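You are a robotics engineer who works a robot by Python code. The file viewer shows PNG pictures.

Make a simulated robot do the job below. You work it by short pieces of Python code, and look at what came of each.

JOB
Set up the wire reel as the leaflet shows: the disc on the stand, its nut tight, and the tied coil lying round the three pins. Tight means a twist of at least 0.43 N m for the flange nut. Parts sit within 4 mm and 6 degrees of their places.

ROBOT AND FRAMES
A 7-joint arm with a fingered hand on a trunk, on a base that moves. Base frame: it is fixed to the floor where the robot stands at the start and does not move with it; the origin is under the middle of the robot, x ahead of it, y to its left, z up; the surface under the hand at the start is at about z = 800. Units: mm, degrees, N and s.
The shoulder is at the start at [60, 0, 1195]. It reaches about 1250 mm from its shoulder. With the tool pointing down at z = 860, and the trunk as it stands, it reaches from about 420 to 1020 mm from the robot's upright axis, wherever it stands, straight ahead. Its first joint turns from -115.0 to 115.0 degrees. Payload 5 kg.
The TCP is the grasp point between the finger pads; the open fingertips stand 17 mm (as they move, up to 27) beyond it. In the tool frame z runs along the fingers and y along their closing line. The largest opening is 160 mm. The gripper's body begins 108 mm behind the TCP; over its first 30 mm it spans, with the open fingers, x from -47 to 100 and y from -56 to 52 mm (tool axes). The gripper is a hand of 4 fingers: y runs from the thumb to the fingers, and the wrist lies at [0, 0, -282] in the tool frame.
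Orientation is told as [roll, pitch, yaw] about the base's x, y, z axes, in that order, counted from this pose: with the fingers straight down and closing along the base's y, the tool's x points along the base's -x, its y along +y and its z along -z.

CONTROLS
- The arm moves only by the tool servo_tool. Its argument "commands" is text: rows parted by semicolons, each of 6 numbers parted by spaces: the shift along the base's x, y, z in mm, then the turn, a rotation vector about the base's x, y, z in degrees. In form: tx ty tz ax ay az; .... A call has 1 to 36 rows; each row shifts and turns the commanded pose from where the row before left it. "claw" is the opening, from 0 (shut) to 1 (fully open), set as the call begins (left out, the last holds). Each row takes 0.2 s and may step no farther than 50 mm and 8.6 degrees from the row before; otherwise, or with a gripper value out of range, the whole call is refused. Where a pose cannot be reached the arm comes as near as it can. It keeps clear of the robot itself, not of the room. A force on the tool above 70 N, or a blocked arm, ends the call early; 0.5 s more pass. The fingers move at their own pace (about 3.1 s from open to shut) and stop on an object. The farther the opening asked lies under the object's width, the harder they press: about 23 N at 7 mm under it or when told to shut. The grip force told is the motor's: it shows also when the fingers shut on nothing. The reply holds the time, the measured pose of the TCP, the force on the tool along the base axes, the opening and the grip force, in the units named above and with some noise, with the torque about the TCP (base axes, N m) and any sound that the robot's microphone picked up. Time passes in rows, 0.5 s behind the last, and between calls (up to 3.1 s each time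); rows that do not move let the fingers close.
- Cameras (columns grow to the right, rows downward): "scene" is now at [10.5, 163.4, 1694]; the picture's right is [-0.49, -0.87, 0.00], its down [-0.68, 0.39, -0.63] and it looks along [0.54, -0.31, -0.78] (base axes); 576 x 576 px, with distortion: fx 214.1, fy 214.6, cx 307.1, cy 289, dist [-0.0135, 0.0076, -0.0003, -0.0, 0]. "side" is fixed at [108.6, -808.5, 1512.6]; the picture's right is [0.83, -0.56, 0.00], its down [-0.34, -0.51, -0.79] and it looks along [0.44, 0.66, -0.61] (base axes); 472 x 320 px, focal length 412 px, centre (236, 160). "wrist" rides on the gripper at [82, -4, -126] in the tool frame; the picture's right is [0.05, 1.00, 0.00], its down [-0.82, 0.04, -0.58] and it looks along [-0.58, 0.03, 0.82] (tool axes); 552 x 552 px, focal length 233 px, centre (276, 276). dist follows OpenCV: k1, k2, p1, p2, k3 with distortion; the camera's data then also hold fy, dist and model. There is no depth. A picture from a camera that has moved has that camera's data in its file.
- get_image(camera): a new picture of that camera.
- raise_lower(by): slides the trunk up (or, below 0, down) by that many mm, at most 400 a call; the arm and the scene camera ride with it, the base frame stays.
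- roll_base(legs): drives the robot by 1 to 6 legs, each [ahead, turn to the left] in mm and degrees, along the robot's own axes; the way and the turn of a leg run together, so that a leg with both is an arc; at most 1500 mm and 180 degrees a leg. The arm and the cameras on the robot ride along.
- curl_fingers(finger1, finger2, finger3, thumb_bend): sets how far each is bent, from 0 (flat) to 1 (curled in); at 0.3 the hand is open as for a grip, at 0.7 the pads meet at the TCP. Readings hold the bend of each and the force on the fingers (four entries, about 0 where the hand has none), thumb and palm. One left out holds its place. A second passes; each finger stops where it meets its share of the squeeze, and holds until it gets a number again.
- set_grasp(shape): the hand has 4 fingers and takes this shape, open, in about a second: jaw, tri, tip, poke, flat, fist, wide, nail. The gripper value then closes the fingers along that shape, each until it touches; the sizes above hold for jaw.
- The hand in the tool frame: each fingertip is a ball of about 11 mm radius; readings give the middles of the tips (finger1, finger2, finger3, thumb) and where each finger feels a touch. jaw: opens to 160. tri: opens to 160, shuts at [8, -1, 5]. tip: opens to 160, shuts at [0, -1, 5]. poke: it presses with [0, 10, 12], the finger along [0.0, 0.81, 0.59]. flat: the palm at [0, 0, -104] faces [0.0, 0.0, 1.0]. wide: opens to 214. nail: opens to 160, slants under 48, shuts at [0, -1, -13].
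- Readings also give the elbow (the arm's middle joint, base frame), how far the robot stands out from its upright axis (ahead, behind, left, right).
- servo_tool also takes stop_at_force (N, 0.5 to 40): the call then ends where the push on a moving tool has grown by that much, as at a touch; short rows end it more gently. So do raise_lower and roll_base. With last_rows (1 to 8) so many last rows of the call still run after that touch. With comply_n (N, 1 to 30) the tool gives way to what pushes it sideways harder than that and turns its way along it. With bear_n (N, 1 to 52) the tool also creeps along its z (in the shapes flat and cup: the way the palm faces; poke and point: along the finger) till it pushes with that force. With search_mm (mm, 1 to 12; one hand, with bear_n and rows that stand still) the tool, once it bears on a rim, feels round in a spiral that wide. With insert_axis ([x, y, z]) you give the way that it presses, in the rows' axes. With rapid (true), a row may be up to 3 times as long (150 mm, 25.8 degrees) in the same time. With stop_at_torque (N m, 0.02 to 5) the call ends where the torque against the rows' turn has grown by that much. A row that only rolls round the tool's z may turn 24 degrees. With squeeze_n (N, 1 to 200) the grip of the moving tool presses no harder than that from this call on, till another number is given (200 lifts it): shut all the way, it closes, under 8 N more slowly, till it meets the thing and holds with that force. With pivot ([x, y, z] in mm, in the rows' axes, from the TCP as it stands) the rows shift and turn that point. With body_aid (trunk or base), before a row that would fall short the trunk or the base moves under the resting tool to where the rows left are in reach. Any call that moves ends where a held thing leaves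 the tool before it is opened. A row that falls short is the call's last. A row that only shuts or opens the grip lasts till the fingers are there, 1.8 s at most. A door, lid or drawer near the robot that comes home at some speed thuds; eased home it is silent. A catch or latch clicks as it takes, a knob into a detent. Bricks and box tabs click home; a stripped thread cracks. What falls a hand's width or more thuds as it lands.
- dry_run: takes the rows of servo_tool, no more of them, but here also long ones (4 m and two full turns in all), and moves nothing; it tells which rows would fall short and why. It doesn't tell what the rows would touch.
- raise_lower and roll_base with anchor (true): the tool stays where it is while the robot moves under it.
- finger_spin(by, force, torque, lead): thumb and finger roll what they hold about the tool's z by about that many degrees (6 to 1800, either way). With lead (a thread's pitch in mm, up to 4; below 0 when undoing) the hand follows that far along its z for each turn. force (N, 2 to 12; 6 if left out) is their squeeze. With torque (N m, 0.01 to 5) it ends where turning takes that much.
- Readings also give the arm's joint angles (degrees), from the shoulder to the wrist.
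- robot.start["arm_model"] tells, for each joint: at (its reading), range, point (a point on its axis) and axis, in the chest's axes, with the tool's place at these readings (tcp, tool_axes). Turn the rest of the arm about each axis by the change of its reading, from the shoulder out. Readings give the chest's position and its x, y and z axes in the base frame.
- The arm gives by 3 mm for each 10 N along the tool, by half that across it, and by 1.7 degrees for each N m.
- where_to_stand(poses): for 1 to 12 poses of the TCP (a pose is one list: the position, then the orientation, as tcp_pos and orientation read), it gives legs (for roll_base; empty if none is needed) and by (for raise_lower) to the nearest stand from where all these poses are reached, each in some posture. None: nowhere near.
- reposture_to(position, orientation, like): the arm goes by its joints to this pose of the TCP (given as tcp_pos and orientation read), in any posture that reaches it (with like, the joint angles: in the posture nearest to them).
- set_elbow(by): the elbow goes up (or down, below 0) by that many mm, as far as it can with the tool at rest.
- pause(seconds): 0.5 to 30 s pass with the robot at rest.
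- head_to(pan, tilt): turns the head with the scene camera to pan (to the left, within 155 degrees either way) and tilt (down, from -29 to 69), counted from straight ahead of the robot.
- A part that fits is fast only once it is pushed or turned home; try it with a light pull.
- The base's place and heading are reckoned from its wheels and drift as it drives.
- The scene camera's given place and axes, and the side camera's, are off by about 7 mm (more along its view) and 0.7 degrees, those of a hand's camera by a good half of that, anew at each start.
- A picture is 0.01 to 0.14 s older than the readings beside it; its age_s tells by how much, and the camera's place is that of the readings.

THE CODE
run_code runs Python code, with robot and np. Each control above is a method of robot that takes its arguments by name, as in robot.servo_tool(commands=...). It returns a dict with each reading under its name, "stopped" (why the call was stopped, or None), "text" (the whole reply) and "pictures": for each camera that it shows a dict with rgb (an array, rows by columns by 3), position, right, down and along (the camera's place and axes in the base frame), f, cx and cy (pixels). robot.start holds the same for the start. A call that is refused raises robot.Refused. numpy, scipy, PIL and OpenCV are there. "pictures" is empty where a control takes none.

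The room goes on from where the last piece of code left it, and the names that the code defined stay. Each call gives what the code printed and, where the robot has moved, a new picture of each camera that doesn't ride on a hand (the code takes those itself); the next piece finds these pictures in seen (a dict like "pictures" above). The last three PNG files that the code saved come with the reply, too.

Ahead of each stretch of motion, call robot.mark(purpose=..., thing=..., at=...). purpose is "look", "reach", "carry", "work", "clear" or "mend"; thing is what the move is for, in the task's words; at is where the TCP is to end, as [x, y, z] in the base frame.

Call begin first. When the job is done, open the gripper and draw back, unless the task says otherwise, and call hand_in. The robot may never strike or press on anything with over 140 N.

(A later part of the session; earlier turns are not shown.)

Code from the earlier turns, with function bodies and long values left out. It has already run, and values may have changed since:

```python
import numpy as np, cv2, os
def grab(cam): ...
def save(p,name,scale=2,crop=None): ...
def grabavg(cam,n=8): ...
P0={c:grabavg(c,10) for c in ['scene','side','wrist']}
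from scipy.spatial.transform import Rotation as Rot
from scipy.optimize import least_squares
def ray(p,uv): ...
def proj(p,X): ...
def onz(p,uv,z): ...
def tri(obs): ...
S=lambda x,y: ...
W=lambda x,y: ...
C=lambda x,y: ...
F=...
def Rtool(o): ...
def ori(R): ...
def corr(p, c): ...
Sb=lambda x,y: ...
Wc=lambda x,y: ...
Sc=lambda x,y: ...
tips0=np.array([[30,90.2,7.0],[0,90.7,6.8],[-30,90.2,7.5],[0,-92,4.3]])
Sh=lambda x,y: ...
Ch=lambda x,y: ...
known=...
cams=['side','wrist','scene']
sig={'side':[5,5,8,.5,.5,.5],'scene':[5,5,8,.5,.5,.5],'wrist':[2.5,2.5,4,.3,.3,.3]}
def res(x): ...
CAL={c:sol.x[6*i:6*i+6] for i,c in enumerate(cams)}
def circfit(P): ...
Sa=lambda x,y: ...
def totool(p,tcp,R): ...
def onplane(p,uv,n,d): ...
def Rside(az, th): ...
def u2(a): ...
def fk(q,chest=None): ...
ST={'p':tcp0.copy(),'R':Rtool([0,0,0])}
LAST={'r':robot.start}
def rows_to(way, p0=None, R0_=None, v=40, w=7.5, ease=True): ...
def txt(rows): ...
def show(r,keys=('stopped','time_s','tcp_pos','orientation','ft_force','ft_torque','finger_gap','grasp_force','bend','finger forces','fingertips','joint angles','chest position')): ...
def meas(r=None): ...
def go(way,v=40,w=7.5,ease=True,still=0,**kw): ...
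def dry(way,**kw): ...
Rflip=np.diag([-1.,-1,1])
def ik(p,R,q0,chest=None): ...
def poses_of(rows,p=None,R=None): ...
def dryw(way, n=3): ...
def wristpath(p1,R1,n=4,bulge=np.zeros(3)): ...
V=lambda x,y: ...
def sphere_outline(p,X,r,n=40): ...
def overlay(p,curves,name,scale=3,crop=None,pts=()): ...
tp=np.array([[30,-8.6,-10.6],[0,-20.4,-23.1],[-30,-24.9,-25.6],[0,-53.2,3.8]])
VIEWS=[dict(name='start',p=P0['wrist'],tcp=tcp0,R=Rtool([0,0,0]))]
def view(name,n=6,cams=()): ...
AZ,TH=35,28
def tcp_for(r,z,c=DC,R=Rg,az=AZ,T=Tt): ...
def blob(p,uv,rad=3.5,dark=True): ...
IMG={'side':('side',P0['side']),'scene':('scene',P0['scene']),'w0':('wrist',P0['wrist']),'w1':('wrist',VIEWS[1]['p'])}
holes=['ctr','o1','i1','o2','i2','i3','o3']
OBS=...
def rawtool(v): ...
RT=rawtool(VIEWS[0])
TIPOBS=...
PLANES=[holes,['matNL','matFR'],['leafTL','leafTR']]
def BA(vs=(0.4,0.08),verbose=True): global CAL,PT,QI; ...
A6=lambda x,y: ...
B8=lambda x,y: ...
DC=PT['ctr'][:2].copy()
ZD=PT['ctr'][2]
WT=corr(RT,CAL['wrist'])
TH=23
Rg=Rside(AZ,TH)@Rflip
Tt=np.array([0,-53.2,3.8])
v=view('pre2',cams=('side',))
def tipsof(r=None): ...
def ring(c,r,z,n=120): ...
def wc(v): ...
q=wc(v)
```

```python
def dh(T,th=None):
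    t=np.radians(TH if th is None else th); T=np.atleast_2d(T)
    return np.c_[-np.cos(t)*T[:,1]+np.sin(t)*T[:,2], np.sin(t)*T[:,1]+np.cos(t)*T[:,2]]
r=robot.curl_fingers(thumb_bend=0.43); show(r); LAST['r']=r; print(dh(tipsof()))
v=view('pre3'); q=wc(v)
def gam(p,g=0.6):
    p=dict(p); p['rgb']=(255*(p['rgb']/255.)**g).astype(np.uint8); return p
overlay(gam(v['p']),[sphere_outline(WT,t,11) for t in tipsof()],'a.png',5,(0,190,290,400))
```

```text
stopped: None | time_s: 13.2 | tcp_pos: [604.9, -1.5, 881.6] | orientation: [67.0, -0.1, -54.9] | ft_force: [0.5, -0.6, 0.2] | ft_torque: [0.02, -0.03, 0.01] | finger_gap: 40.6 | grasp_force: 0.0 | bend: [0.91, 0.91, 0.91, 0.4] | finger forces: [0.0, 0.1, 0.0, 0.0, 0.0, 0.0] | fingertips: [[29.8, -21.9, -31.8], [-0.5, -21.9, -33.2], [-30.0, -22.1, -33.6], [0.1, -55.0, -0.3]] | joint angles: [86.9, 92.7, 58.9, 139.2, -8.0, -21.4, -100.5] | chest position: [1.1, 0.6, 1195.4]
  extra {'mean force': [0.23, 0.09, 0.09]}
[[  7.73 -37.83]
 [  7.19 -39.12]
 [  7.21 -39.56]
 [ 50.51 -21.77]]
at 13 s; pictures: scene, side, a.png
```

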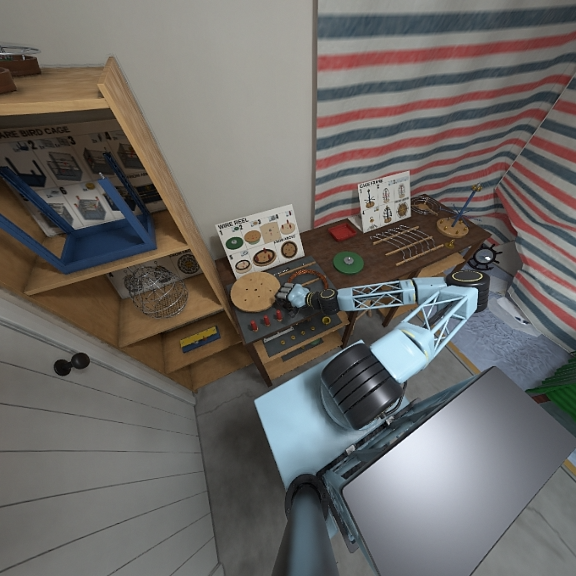

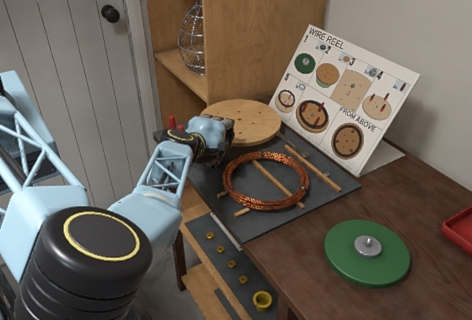

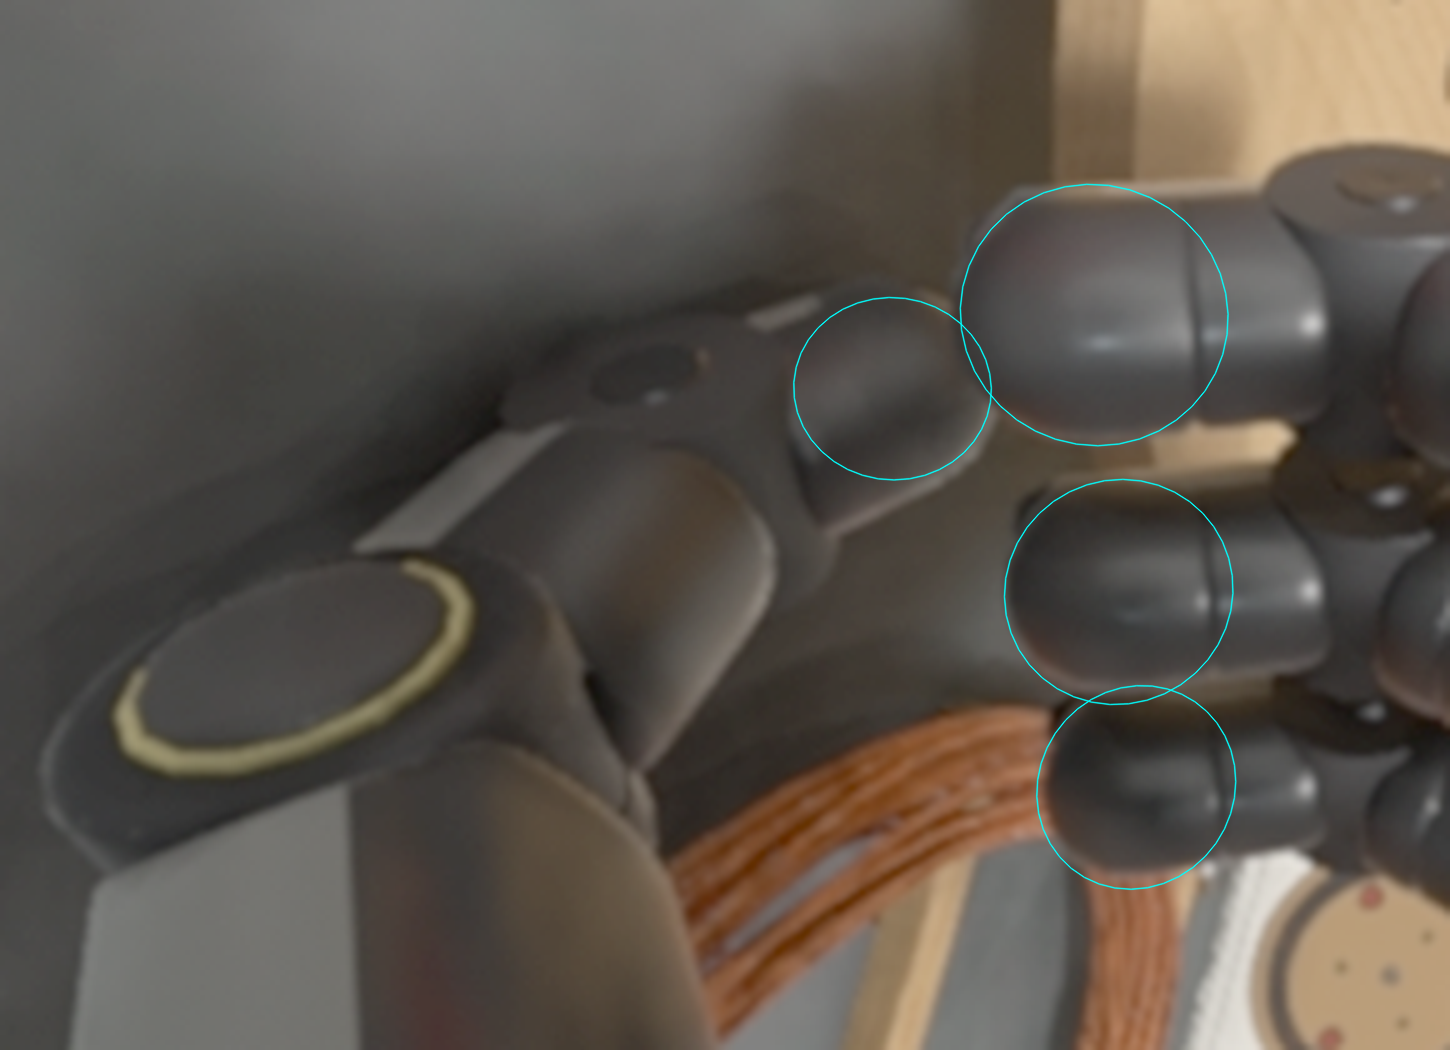

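```python
J=np.array([onplane(WT,np.array(u),[1,0,0],x) for u,x in [((129,264),12.5),((59,323),14)]]); print(J,dh(J,27))
TH=27; Rg=Rside(AZ,TH)@Rflip
r=robot.curl_fingers(finger1=0.935,finger2=0.935,finger3=0.935,thumb_bend=0.452); show(r); LAST['r']=r; print(dh(tipsof()))
Tt=tipsof()[3]*[0,1,1]
go([(tcp_for(138,ZD-12-11-1.2,DC,Rg,AZ,Tt),Rg)],v=6,w=1.5,stop_at_force=4)
v=view('pre4'); q=wc(v); print(dh(tipsof()))
t,R=meas(); print('tips world',t+tipsof()@R.T)
overlay(gam(v['p']),[sphere_outline(WT,t,11) for t in tipsof()]+[proj(q,ring(DC,124,ZD)),proj(q,ring(DC,124,ZD-12))],'a.png',4,(0,40,350,400))
```

```text
[[ 12.5  -72.3  -17.31]
 [ 14.   -75.01 -59.7 ]] [[ 56.56 -48.25]
 [ 39.73 -87.24]]
stopped: None | time_s: 14.1 | tcp_pos: [604.9, -1.5, 881.5] | orientation: [67.0, -0.1, -54.9] | ft_force: [-0.8, -0.2, -1.4] | ft_torque: [-0.01, 0.0, -0.04] | finger_gap: 39.0 | grasp_force: 0.0 | bend: [0.93, 0.93, 0.93, 0.42] | finger forces: [0.1, 0.0, 0.0, 0.0, 0.0, 0.0] | fingertips: [[30.0, -23.2, -37.2], [0.1, -23.8, -36.8], [-29.5, -24.2, -37.3], [0.0, -49.7, -1.3]] | joint angles: [86.9, 92.7, 58.9, 139.2, -8.0, -21.4, -100.5] | chest position: [1.1, 0.6, 1195.4]
  extra {'mean force': [0.13, -0.22, 0.0]}
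[[  3.78 -43.68]
 [  4.5  -43.59]
 [  4.63 -44.22]
 [ 43.69 -23.72]]
stopped: stopped in row 5: the force on the tool changed by as much as was asked; the commanded pose now lies on the row's line, as far along as the tool got | time_s: 15.6 | tcp_pos: [609.8, 3.7, 875.1] | orientation: [63.8, 0.0, -54.8] | ft_force: [0.5, -0.4, 0.5] | ft_torque: [-0.04, 0.02, 0.0] | finger_gap: 37.6 | grasp_force: 0.3 | bend: [0.93, 0.93, 0.93, 0.42] | finger forces: [0.1, 0.0, 0.1, 0.0, 1.0, 0.0] | fingertips: [[30.0, -23.2, -37.2], [0.1, -23.8, -36.8], [-29.5, -24.2, -37.3], [0.2, -51.6, -3.5]] | joint angles: [83.0, 89.4, 58.8, 138.8, -4.9, -23.5, -99.3] | chest position: [0.9, 0.6, 1195.4]
  extra {'touch': [None, None, None, [0.6, -81.3, -13.9]], "joints allow a turn about the tool's z of": [90.0, -200.0], 'stopped in row 5': "the force on the tool changed by as much as was asked; the commanded pose now lies on the row's line, as far along as the tool got"}
[[  3.78 -43.68]
 [  4.5  -43.59]
 [  4.63 -44.22]
 [ 44.39 -26.54]]
tips world [[556.86   3.07 870.71]
 [574.17 -21.31 869.99]
 [590.73 -45.86 869.85]
 [588.5  -11.08 830.35]]
at 16 s; pictures: scene, side, a.png
```

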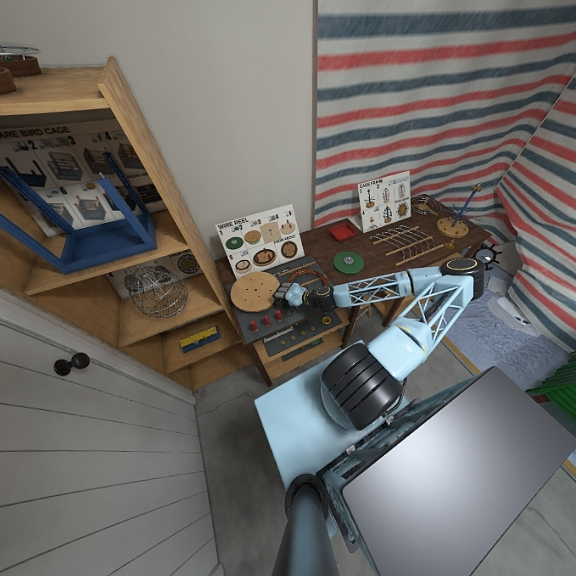

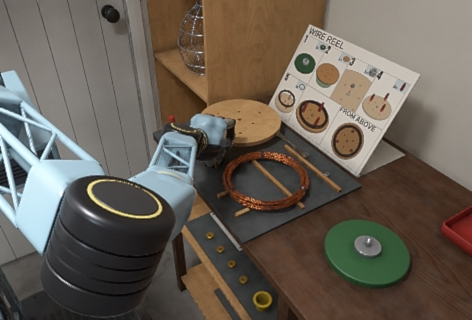

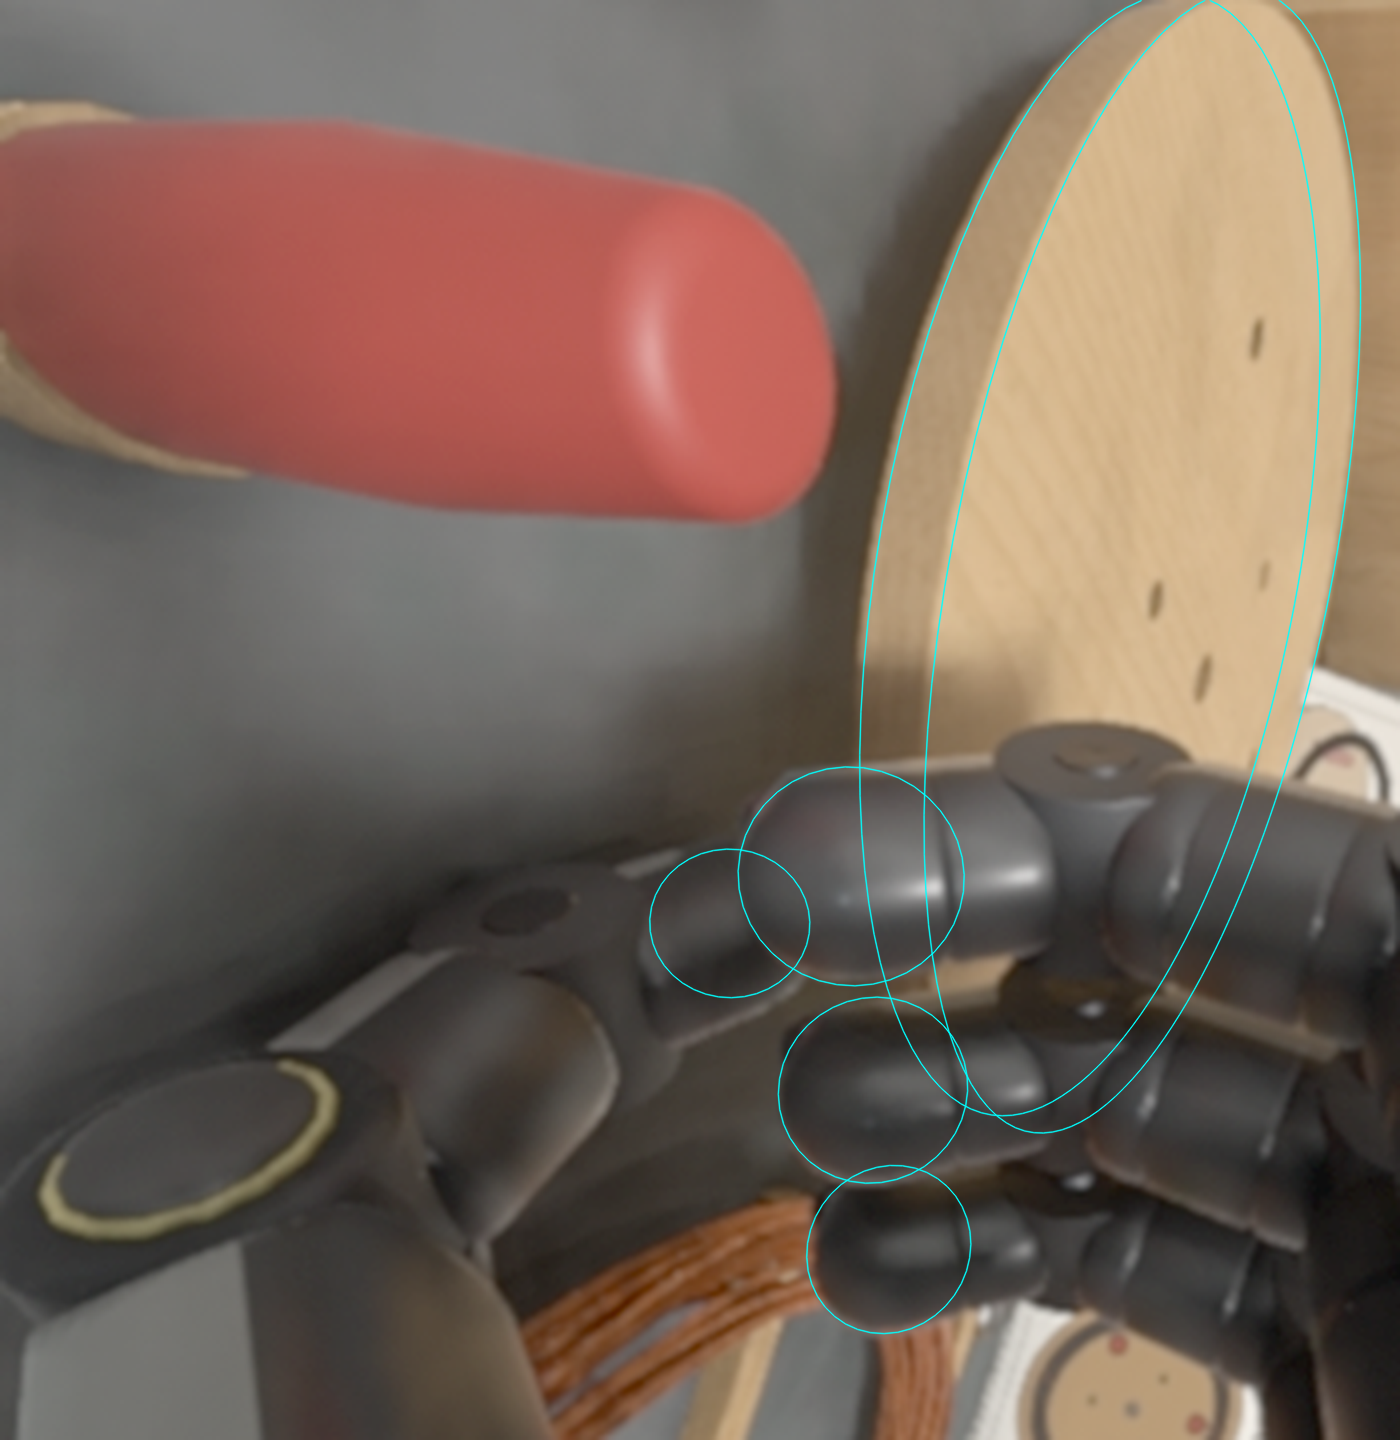

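```python
ZM=808.5
K=np.array([0,-71.4,-18.8])      # thumb's last knuckle
t,R=meas(); Kw=t+R@K; print(Kw,np.linalg.norm(Kw[:2]-DC))
TH=38; Rg=Rside(AZ,TH)@Rflip
zK=Kw[2]+0.9
go([(tcp_for(163,zK,DC,Rg,AZ,K),Rg)],v=6,w=2.6)
print(dh(tipsof())); t,R=meas(); print('tips world',t+tipsof()@R.T, 'r',np.linalg.norm((t+tipsof()@R.T)[:,:2]-DC,axis=1))
v=view('pre5'); q=wc(v)
overlay(gam(v['p']),[sphere_outline(WT,t,11) for t in tipsof()]+[proj(q,ring(DC,124,ZD)),proj(q,ring(DC,124,ZD-12))],'a.png',4,(0,40,380,400))
```

```text
[570.26 -24.19 819.34] 168.7148799531608
stopped: None | time_s: 17.5 | tcp_pos: [623.4, 9.7, 865.6] | orientation: [51.9, -0.2, -55.2] | ft_force: [0.0, 0.7, -0.6] | ft_torque: [0.03, -0.02, 0.01] | finger_gap: 38.9 | grasp_force: 0.1 | bend: [0.93, 0.93, 0.93, 0.43] | finger forces: [0.0, 0.1, 0.0, 0.0, 0.0, 0.0] | fingertips: [[30.0, -23.2, -37.2], [0.1, -23.8, -36.8], [-29.5, -24.2, -37.3], [0.7, -49.7, -2.4]] | joint angles: [71.8, 76.4, 57.8, 137.7, 8.1, -26.7, -95.2] | chest position: [1.1, 0.7, 1195.5]
  extra {"joints allow a turn about the tool's z of": [120.0, -230.0]}
[[ -4.62 -43.6 ]
 [ -3.9  -43.65]
 [ -3.89 -44.29]
 [ 37.69 -32.49]]
tips world [[570.48   9.47 870.19]
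 [587.5  -15.12 869.58]
 [603.86 -39.79 869.67]
 [596.34  -8.41 827.97]] r [152.03 149.38 153.16 138.29]
at 17 s; pictures: scene, side, a.png
```

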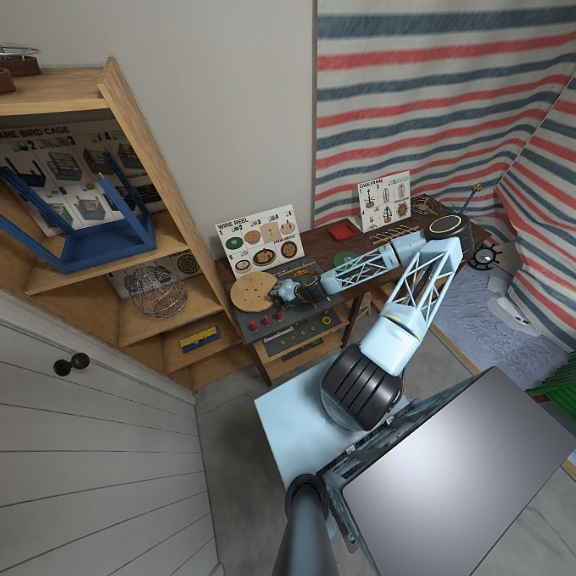

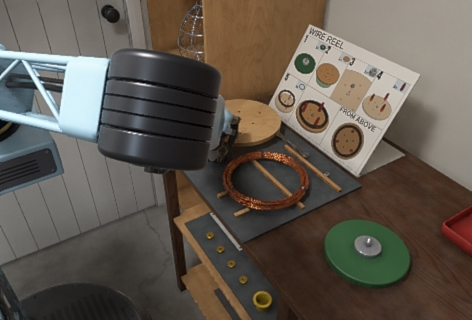

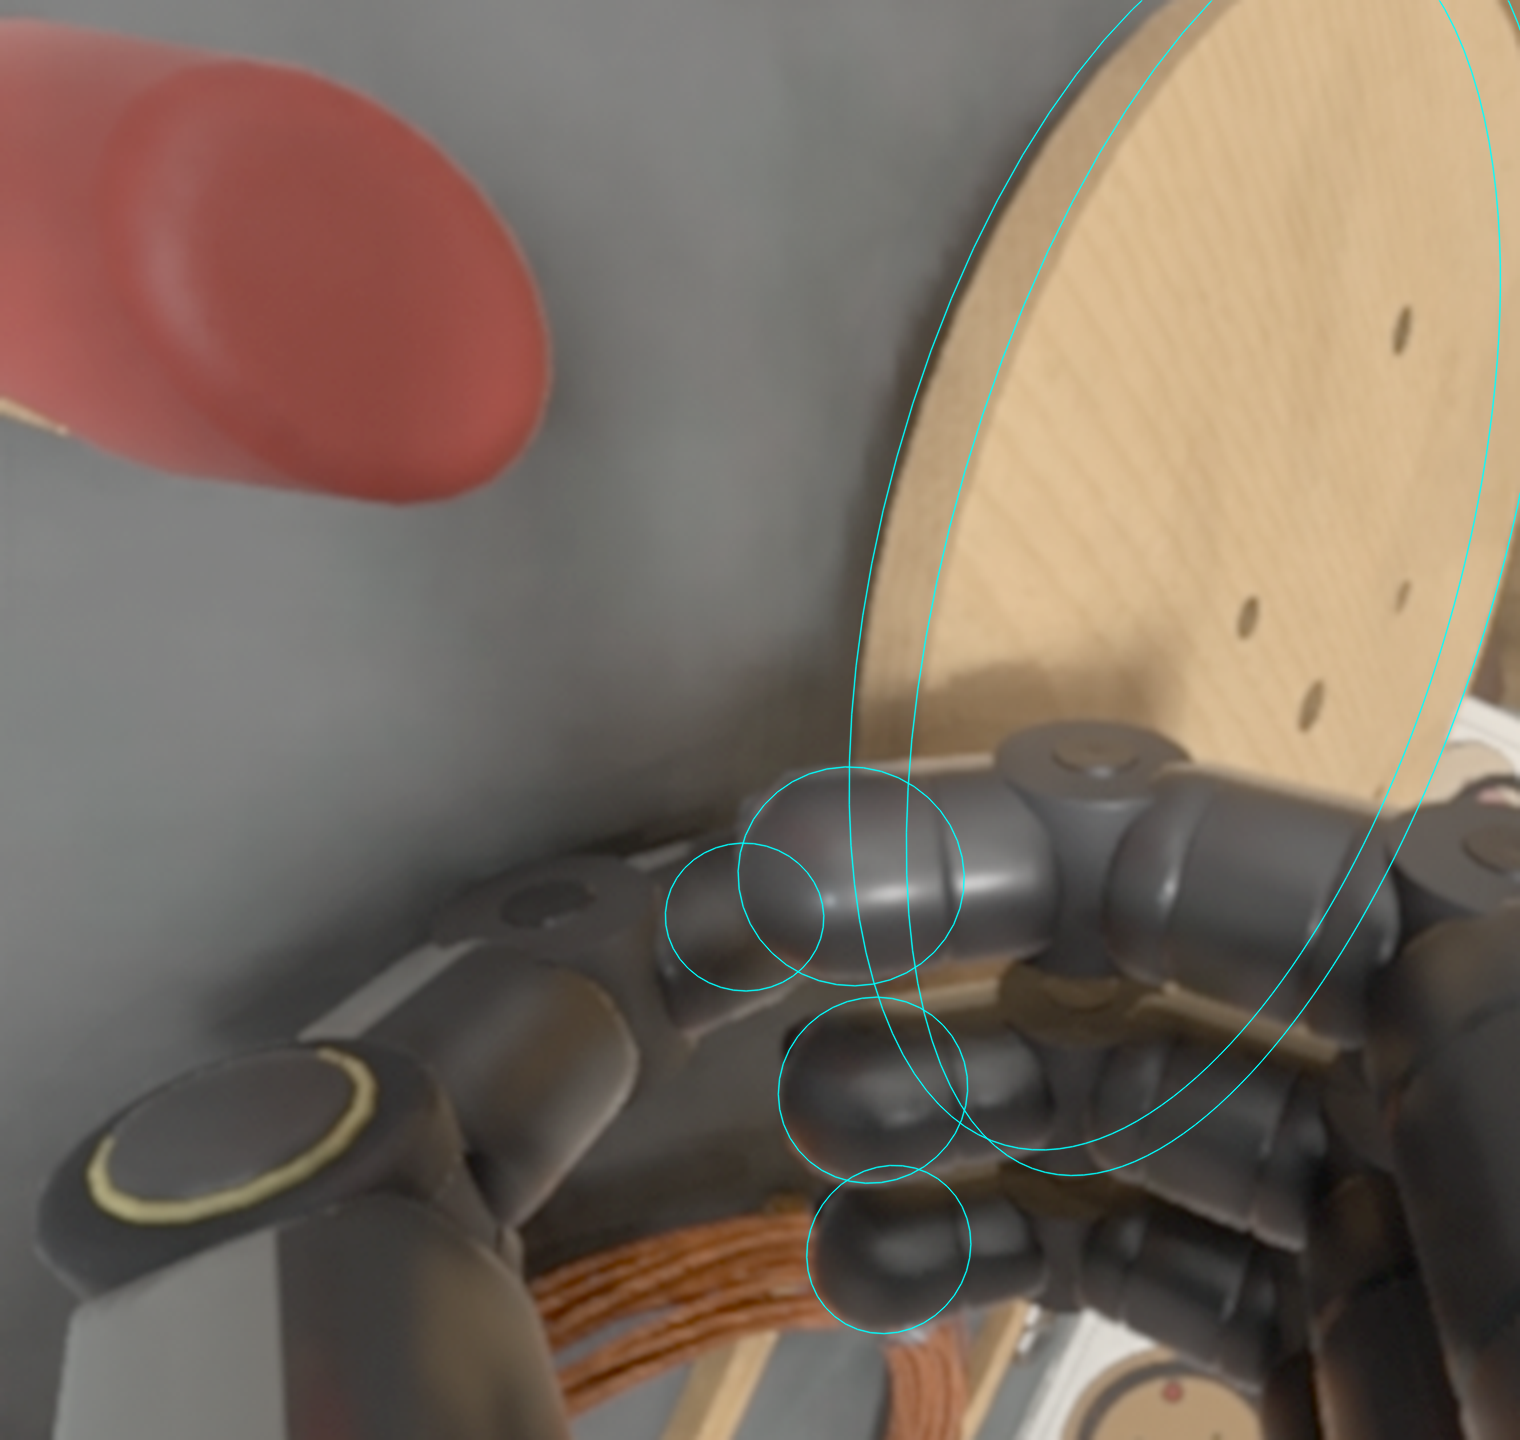

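```python
p=ST['p'].copy(); hv=np.r_[u2(AZ),0]
go([(p+hv*6+[0,0,-1.9],None),(p+hv*44+[0,0,-1.9],None)],v=4.5,stop_at_force=3.5)
def tipinfo():
    t,R=meas(); w=t+tipsof()@R.T; print('tips world',w.round(1).tolist(),'r',np.linalg.norm(w[:,:2]-DC,axis=1))
tipinfo()
v=view('in'); q=wc(v)
overlay(gam(v['p']),[sphere_outline(WT,t,11) for t in tipsof()]+[proj(q,ring(DC,124,ZD)),proj(q,ring(DC,124,ZD-12))],'a.png',3.6,(0,0,420,400),pts=[proj(q,PT[k]) for k in holes])
```

```text
stopped: stopped in row 2: the force on the tool changed by as much as was asked; the commanded pose now lies on the row's line, as far along as the tool got | time_s: 18.4 | tcp_pos: [624.3, 11.2, 864.8] | orientation: [51.8, -0.2, -55.2] | ft_force: [0.8, -1.0, 0.3] | ft_torque: [-0.04, 0.03, 0.01] | finger_gap: 38.2 | grasp_force: 0.3 | bend: [0.93, 0.93, 0.93, 0.42] | finger forces: [0.0, 0.0, 0.1, 0.0, 0.4, 0.0] | fingertips: [[30.0, -23.2, -37.2], [0.1, -23.8, -36.8], [-29.5, -24.2, -37.3], [0.1, -50.9, -3.1]] | joint angles: [71.5, 76.3, 57.7, 137.6, 8.1, -26.8, -95.1] | chest position: [1.2, 0.8, 1195.4]
  extra {'touch': [None, None, None, [-0.4, -78.9, -11.3]], "joints allow a turn about the tool's z of": [120.0, -230.0], 'stopped in row 2': "the force on the tool changed by as much as was asked; the commanded pose now lies on the row's line, as far along as the tool got"}
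tips world [[571.4, 11.0, 869.5], [588.4, -13.6, 868.9], [604.8, -38.3, 869.0], [596.5, -8.2, 826.7]] r [150.59 147.77 151.45 138.05]
at 18 s; pictures: scene, side, a.png
```

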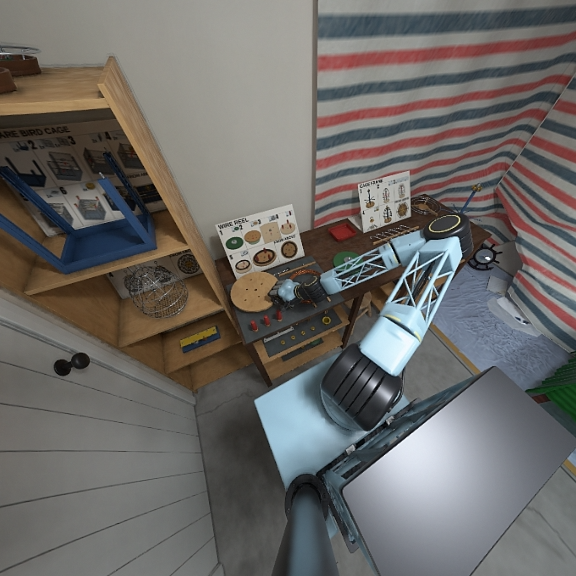

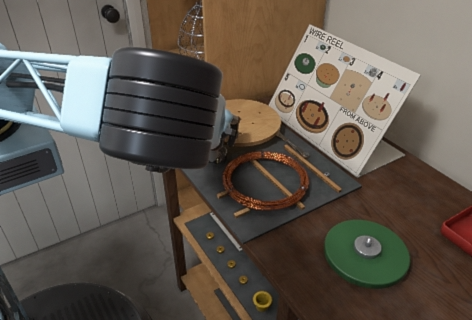

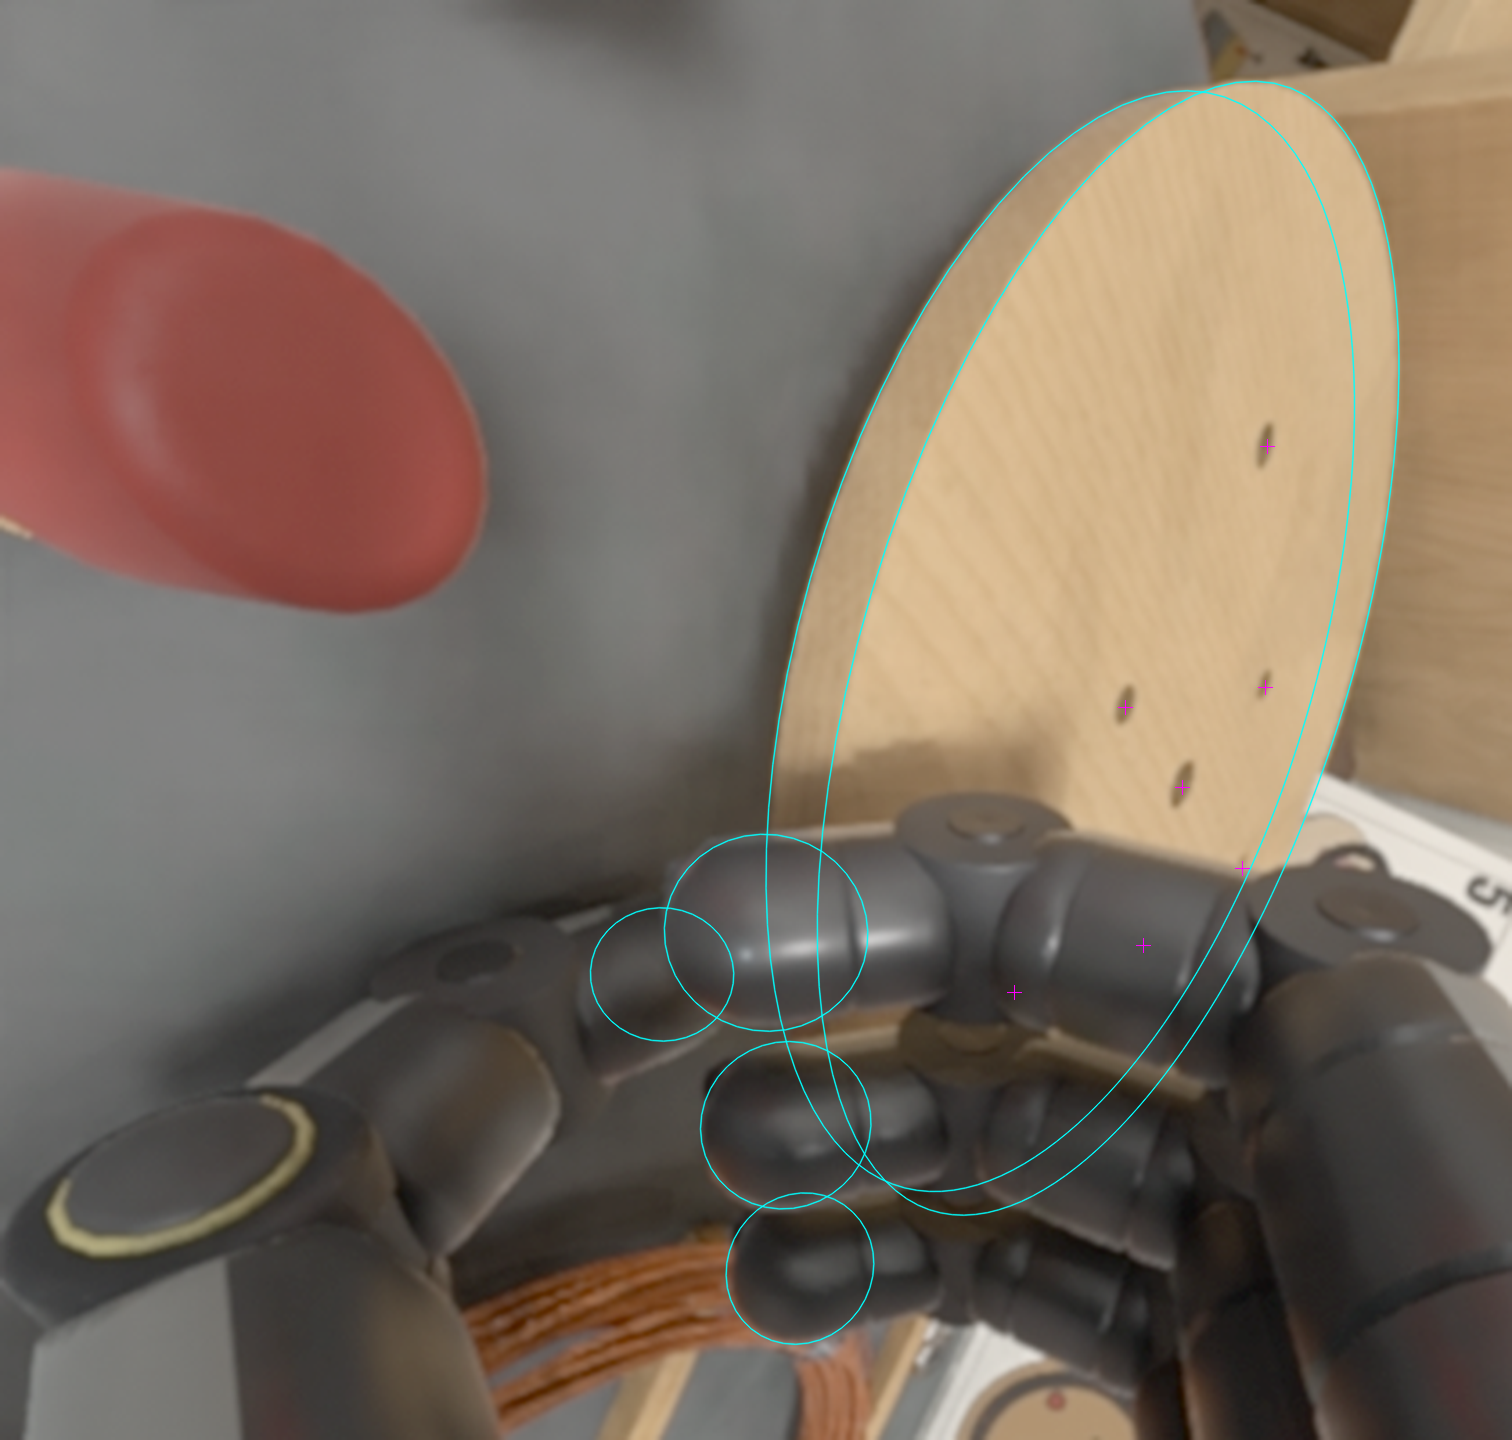

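```python
K=np.array([0,-69.5,-17.7]); t,R=meas(); Kw=t+R@K; print(Kw,np.linalg.norm(Kw[:2]-DC))
R43=Rside(AZ,42.5)@Rflip; R37=Rside(AZ,38)@Rflip; zK=Kw[2]+1.4
go([(tcp_for(160.5,zK+0.2,DC,R43,AZ,K),R43),(tcp_for(150,zK,DC,R43,AZ,K),R43),(tcp_for(128,zK,DC,R43,AZ,K),R43),(tcp_for(118.5,zK,DC,R37,AZ,K),R37)],v=4.5,w=1.8,stop_at_force=4.5)
tipinfo()
v=view('in'); q=wc(v)
overlay(gam(v['p']),[sphere_outline(WT,t,11) for t in tipsof()]+[proj(q,ring(DC,124,ZD)),proj(q,ring(DC,124,ZD-12))],'a.png',3.6,(0,0,420,400),pts=[proj(q,PT[k]) for k in holes])
```

```text
[577.67 -21.39 821.13] 161.02498839558928
stopped: stopped in row 13: the force on the tool changed by as much as was asked; the commanded pose now lies on the row's line, as far along as the tool got | time_s: 21.5 | tcp_pos: [652.9, 30.3, 861.5] | orientation: [47.9, 0.4, -55.1] | ft_force: [-0.2, -0.3, 0.2] | ft_torque: [-0.06, 0.05, 0.0] | finger_gap: 40.5 | grasp_force: 1.1 | bend: [0.93, 0.93, 0.93, 0.42] | finger forces: [0.0, 0.0, 0.0, 0.1, 1.5, 0.0] | fingertips: [[30.0, -23.2, -37.2], [0.1, -23.8, -36.8], [-29.5, -24.2, -37.3], [0.1, -53.0, -1.6]] | joint angles: [63.8, 72.0, 57.1, 134.1, 14.0, -26.1, -92.3] | chest position: [1.0, 0.5, 1195.5]
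  extra {'touch': [None, None, None, [-0.3, -79.6, -9.9]], "joints allow a turn about the tool's z of": [130.0, -240.0], 'stopped in row 13': "the force on the tool changed by as much as was asked; the commanded pose now lies on the row's line, as far along as the tool got"}
tips world [[600.4, 30.2, 869.4], [617.4, 5.6, 868.5], [633.8, -19.1, 868.3], [622.6, 9.6, 823.2]] r [116.5  113.02 117.74 106.47]
at 21 s; pictures: scene, side, a.png
```

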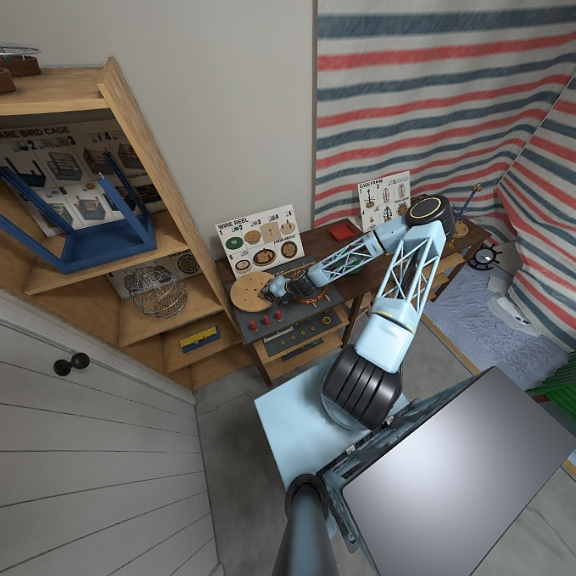

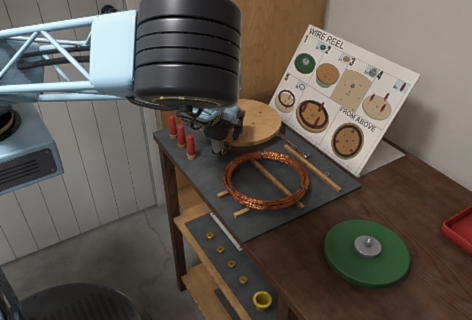

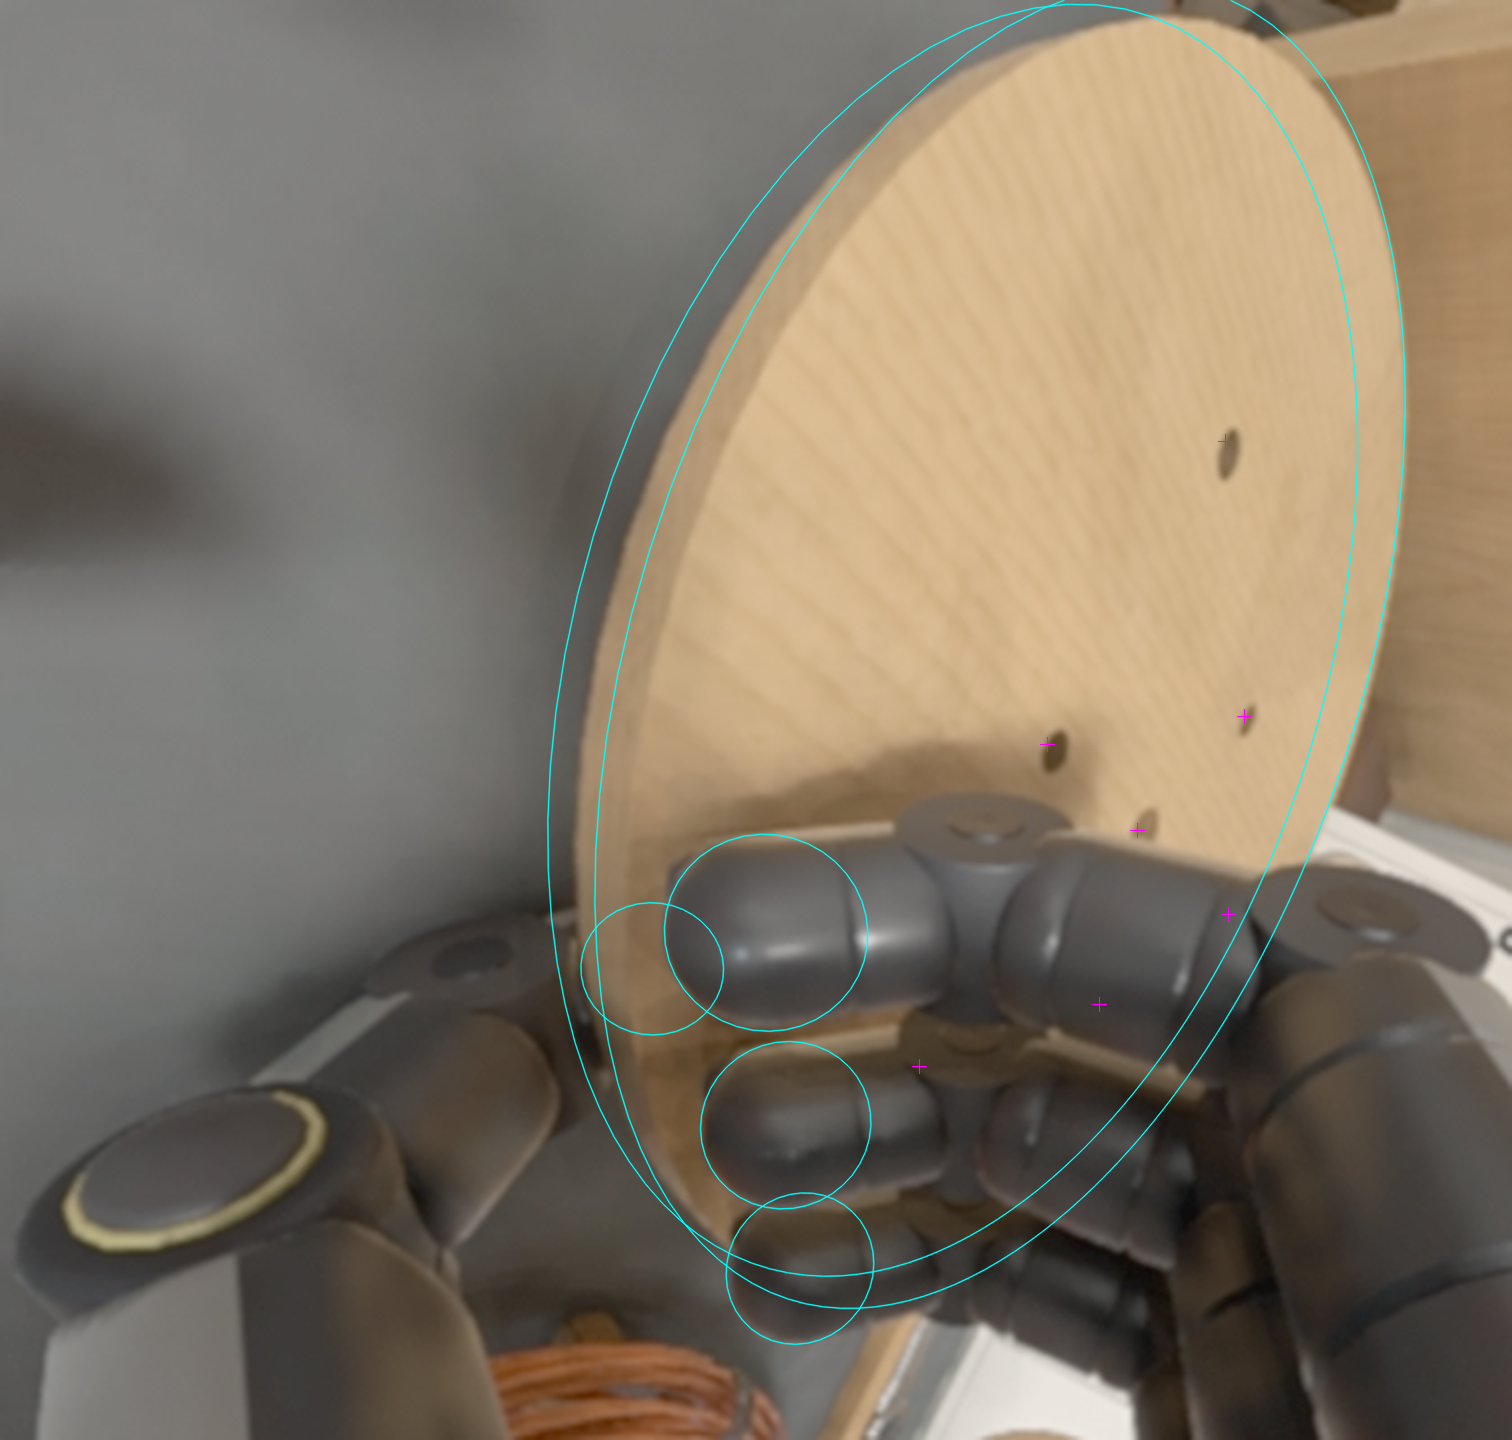

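```python
from scipy.ndimage import map_coordinates, gaussian_filter
HL={k:(PT[k]-PT['ctr'])*[1,1,0] for k in holes}
print({k:(round(np.linalg.norm(h),1),round(np.degrees(np.arctan2(h[1],h[0])),1)) for k,h in HL.items()})
a0=-1.9
HL={'ctr':np.zeros(3),**{k:np.r_[r_*u2(a0+a),0] for k,r_,a in [('o3',75,0),('o2',75,120),('o1',75,240),('i3',45.8,60),('i1',45.8,180),('i2',45.8,300)]}}
def dpose(x): return x[:3],Rot.from_rotvec(np.radians([x[3],x[4],0])).as_matrix()@Rot.from_rotvec([0,0,np.radians(x[5])]).as_matrix()
def dring(x,dz=0,ang=None,r=124):
    c,R=dpose(np.r_[x[:5],0]); a=np.radians(np.linspace(0,360,181) if ang is None else ang)
    return c+np.c_[r*np.cos(a),r*np.sin(a),np.full(len(a),dz)]@R.T
def dholes(x): c,R=dpose(x); return {k:c+R@h for k,h in HL.items()}
def curve_dist(C_,uv):
    a,b=C_[:-1],C_[1:]; d=b-a; t=np.clip(((uv-a)*d).sum(1)/(d*d).sum(1),0,1); e=uv-(a+d*t[:,None]); i=np.argmin((e*e).sum(1))
    return (d[i,0]*e[i,1]-d[i,1]*e[i,0])/np.linalg.norm(d[i])
def snap(p,C_,uv,rng=2.5):
    # move uv along the curve's normal to the strongest edge
    i=min(np.argmin(((C_-uv)**2).sum(1)),len(C_)-2); d=C_[i+1]-C_[i]; n=np.array([-d[1],d[0]])/np.linalg.norm(d); tn=d/np.linalg.norm(d)
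    s=np.arange(-rng-1,rng+1.01,0.1); im=p['rgb'].astype(float)
    prof=np.mean([[map_coordinates(im[...,c],[uv[1]+s*n[1]+o*tn[1]-.5,uv[0]+s*n[0]+o*tn[0]-.5],order=3 if 0 else 1) for c in range(3)] for o in(-1,0,1)],0)
    g=np.linalg.norm(gaussian_filter(prof,(0,6),order=(0,1)),axis=0); g[:10]=0; g[-10:]=0
    return uv+n*s[np.argmax(g)]
def fitdisc(x0,items,prior=None):
    # items: (camera, 'top'|'bot'|hole name, uv, sigma)
    def f(x):
        r=[]; H=dholes(x); cache={}
        for q,k,uv,s in items:
            if k in('top','bot'):
                key=(id(q),k)
                if key not in cache: cache[key]=proj(q,dring(x,0 if k=='top' else -12))
                r.append(curve_dist(cache[key],uv)/s)
            else: r+=list((proj(q,H[k])-uv)/s)
        r+=list((x-x0)/(prior if prior is not None else 200))
        return np.array(r)
    s=least_squares(f,x0,loss='soft_l1'); print('disc',s.x,'rms',round(np.sqrt(np.mean(s.fun**2)),2),'sd',np.sqrt(np.diag(np.linalg.inv(s.jac.T@s.jac)))); return s.x
def items_from(p,q,x,top=(),bot=(),hl={},sc=1,off=(0,0),rad=6):
    it=[]
    for k,L,dz in(('top',top,0),('bot',bot,-12)):
        Cv=proj(q,dring(x,dz))
        for u in L: it.append((q,k,snap(p,Cv,np.array(u)/sc+off),0.4))
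    for k,u in hl.items(): it.append((q,k,blob(p,np.array(u)/sc+off,rad),0.4))
    return it
xd=np.r_[DC,ZD,0,0,0]
v=VIEWS[-1]; q=wc(v)
it=items_from(v['p'],q,xd,top=[(1180,17),(1290,60),(1370,185),(1405,400),(1390,570),(1350,755),(850,220),(735,415),(660,630),(635,800)],bot=[(800,215),(690,385),(615,585),(580,770),(580,880)],hl=dict(o2=(1228,454),i1=(1055,751),i3=(1247,720)),sc=3.6,rad=8)
x1=fitdisc(xd,it)
v0=VIEWS[-2]; q0=wc(v0)
it0=items_from(v0['p'],q0,xd,top=[(1250,82),(1370,200),(1398,400),(1365,630),(1320,780),(1030,265),(910,470),(835,730)],bot=[(1000,205),(870,400),(795,630),(770,800)],hl=dict(o2=(1265,445),i1=(1125,704),i3=(1264,685),ctr=(1182,784)),sc=3.6,rad=7)
x0_=fitdisc(xd,it0)
overlay(gam(v['p']),[sphere_outline(WT,t,11) for t in tipsof()]+[proj(q,dring(x1)),proj(q,dring(x1,-12))],'a.png',7,(70,200,270,370),pts=[proj(q,h) for h in dholes(x1).values()])
s=grabavg('side',6); save(gam(s),'b.png',11,(170,85,295,175))
```

```text
{'ctr': (np.float64(0.0), np.float64(0.0)), 'o1': (np.float64(74.5), np.float64(-121.8)), 'i1': (np.float64(45.6), np.float64(177.9)), 'o2': (np.float64(74.6), np.float64(117.8)), 'i2': (np.float64(46.2), np.float64(-61.7)), 'i3': (np.float64(45.7), np.float64(57.7)), 'o3': (np.float64(75.3), np.float64(-1.7))}
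disc [713.18  71.15 850.64  -0.13  -0.1    0.49] rms 0.45 sd [0.19 0.21 0.34 0.17 0.12 0.25]
disc [710.2   72.01 849.69  -0.06  -0.03  -0.06] rms 0.44 sd [0.32 0.28 0.3  0.15 0.14 0.3 ]
at 21 s; pictures: a.png, b.png
```

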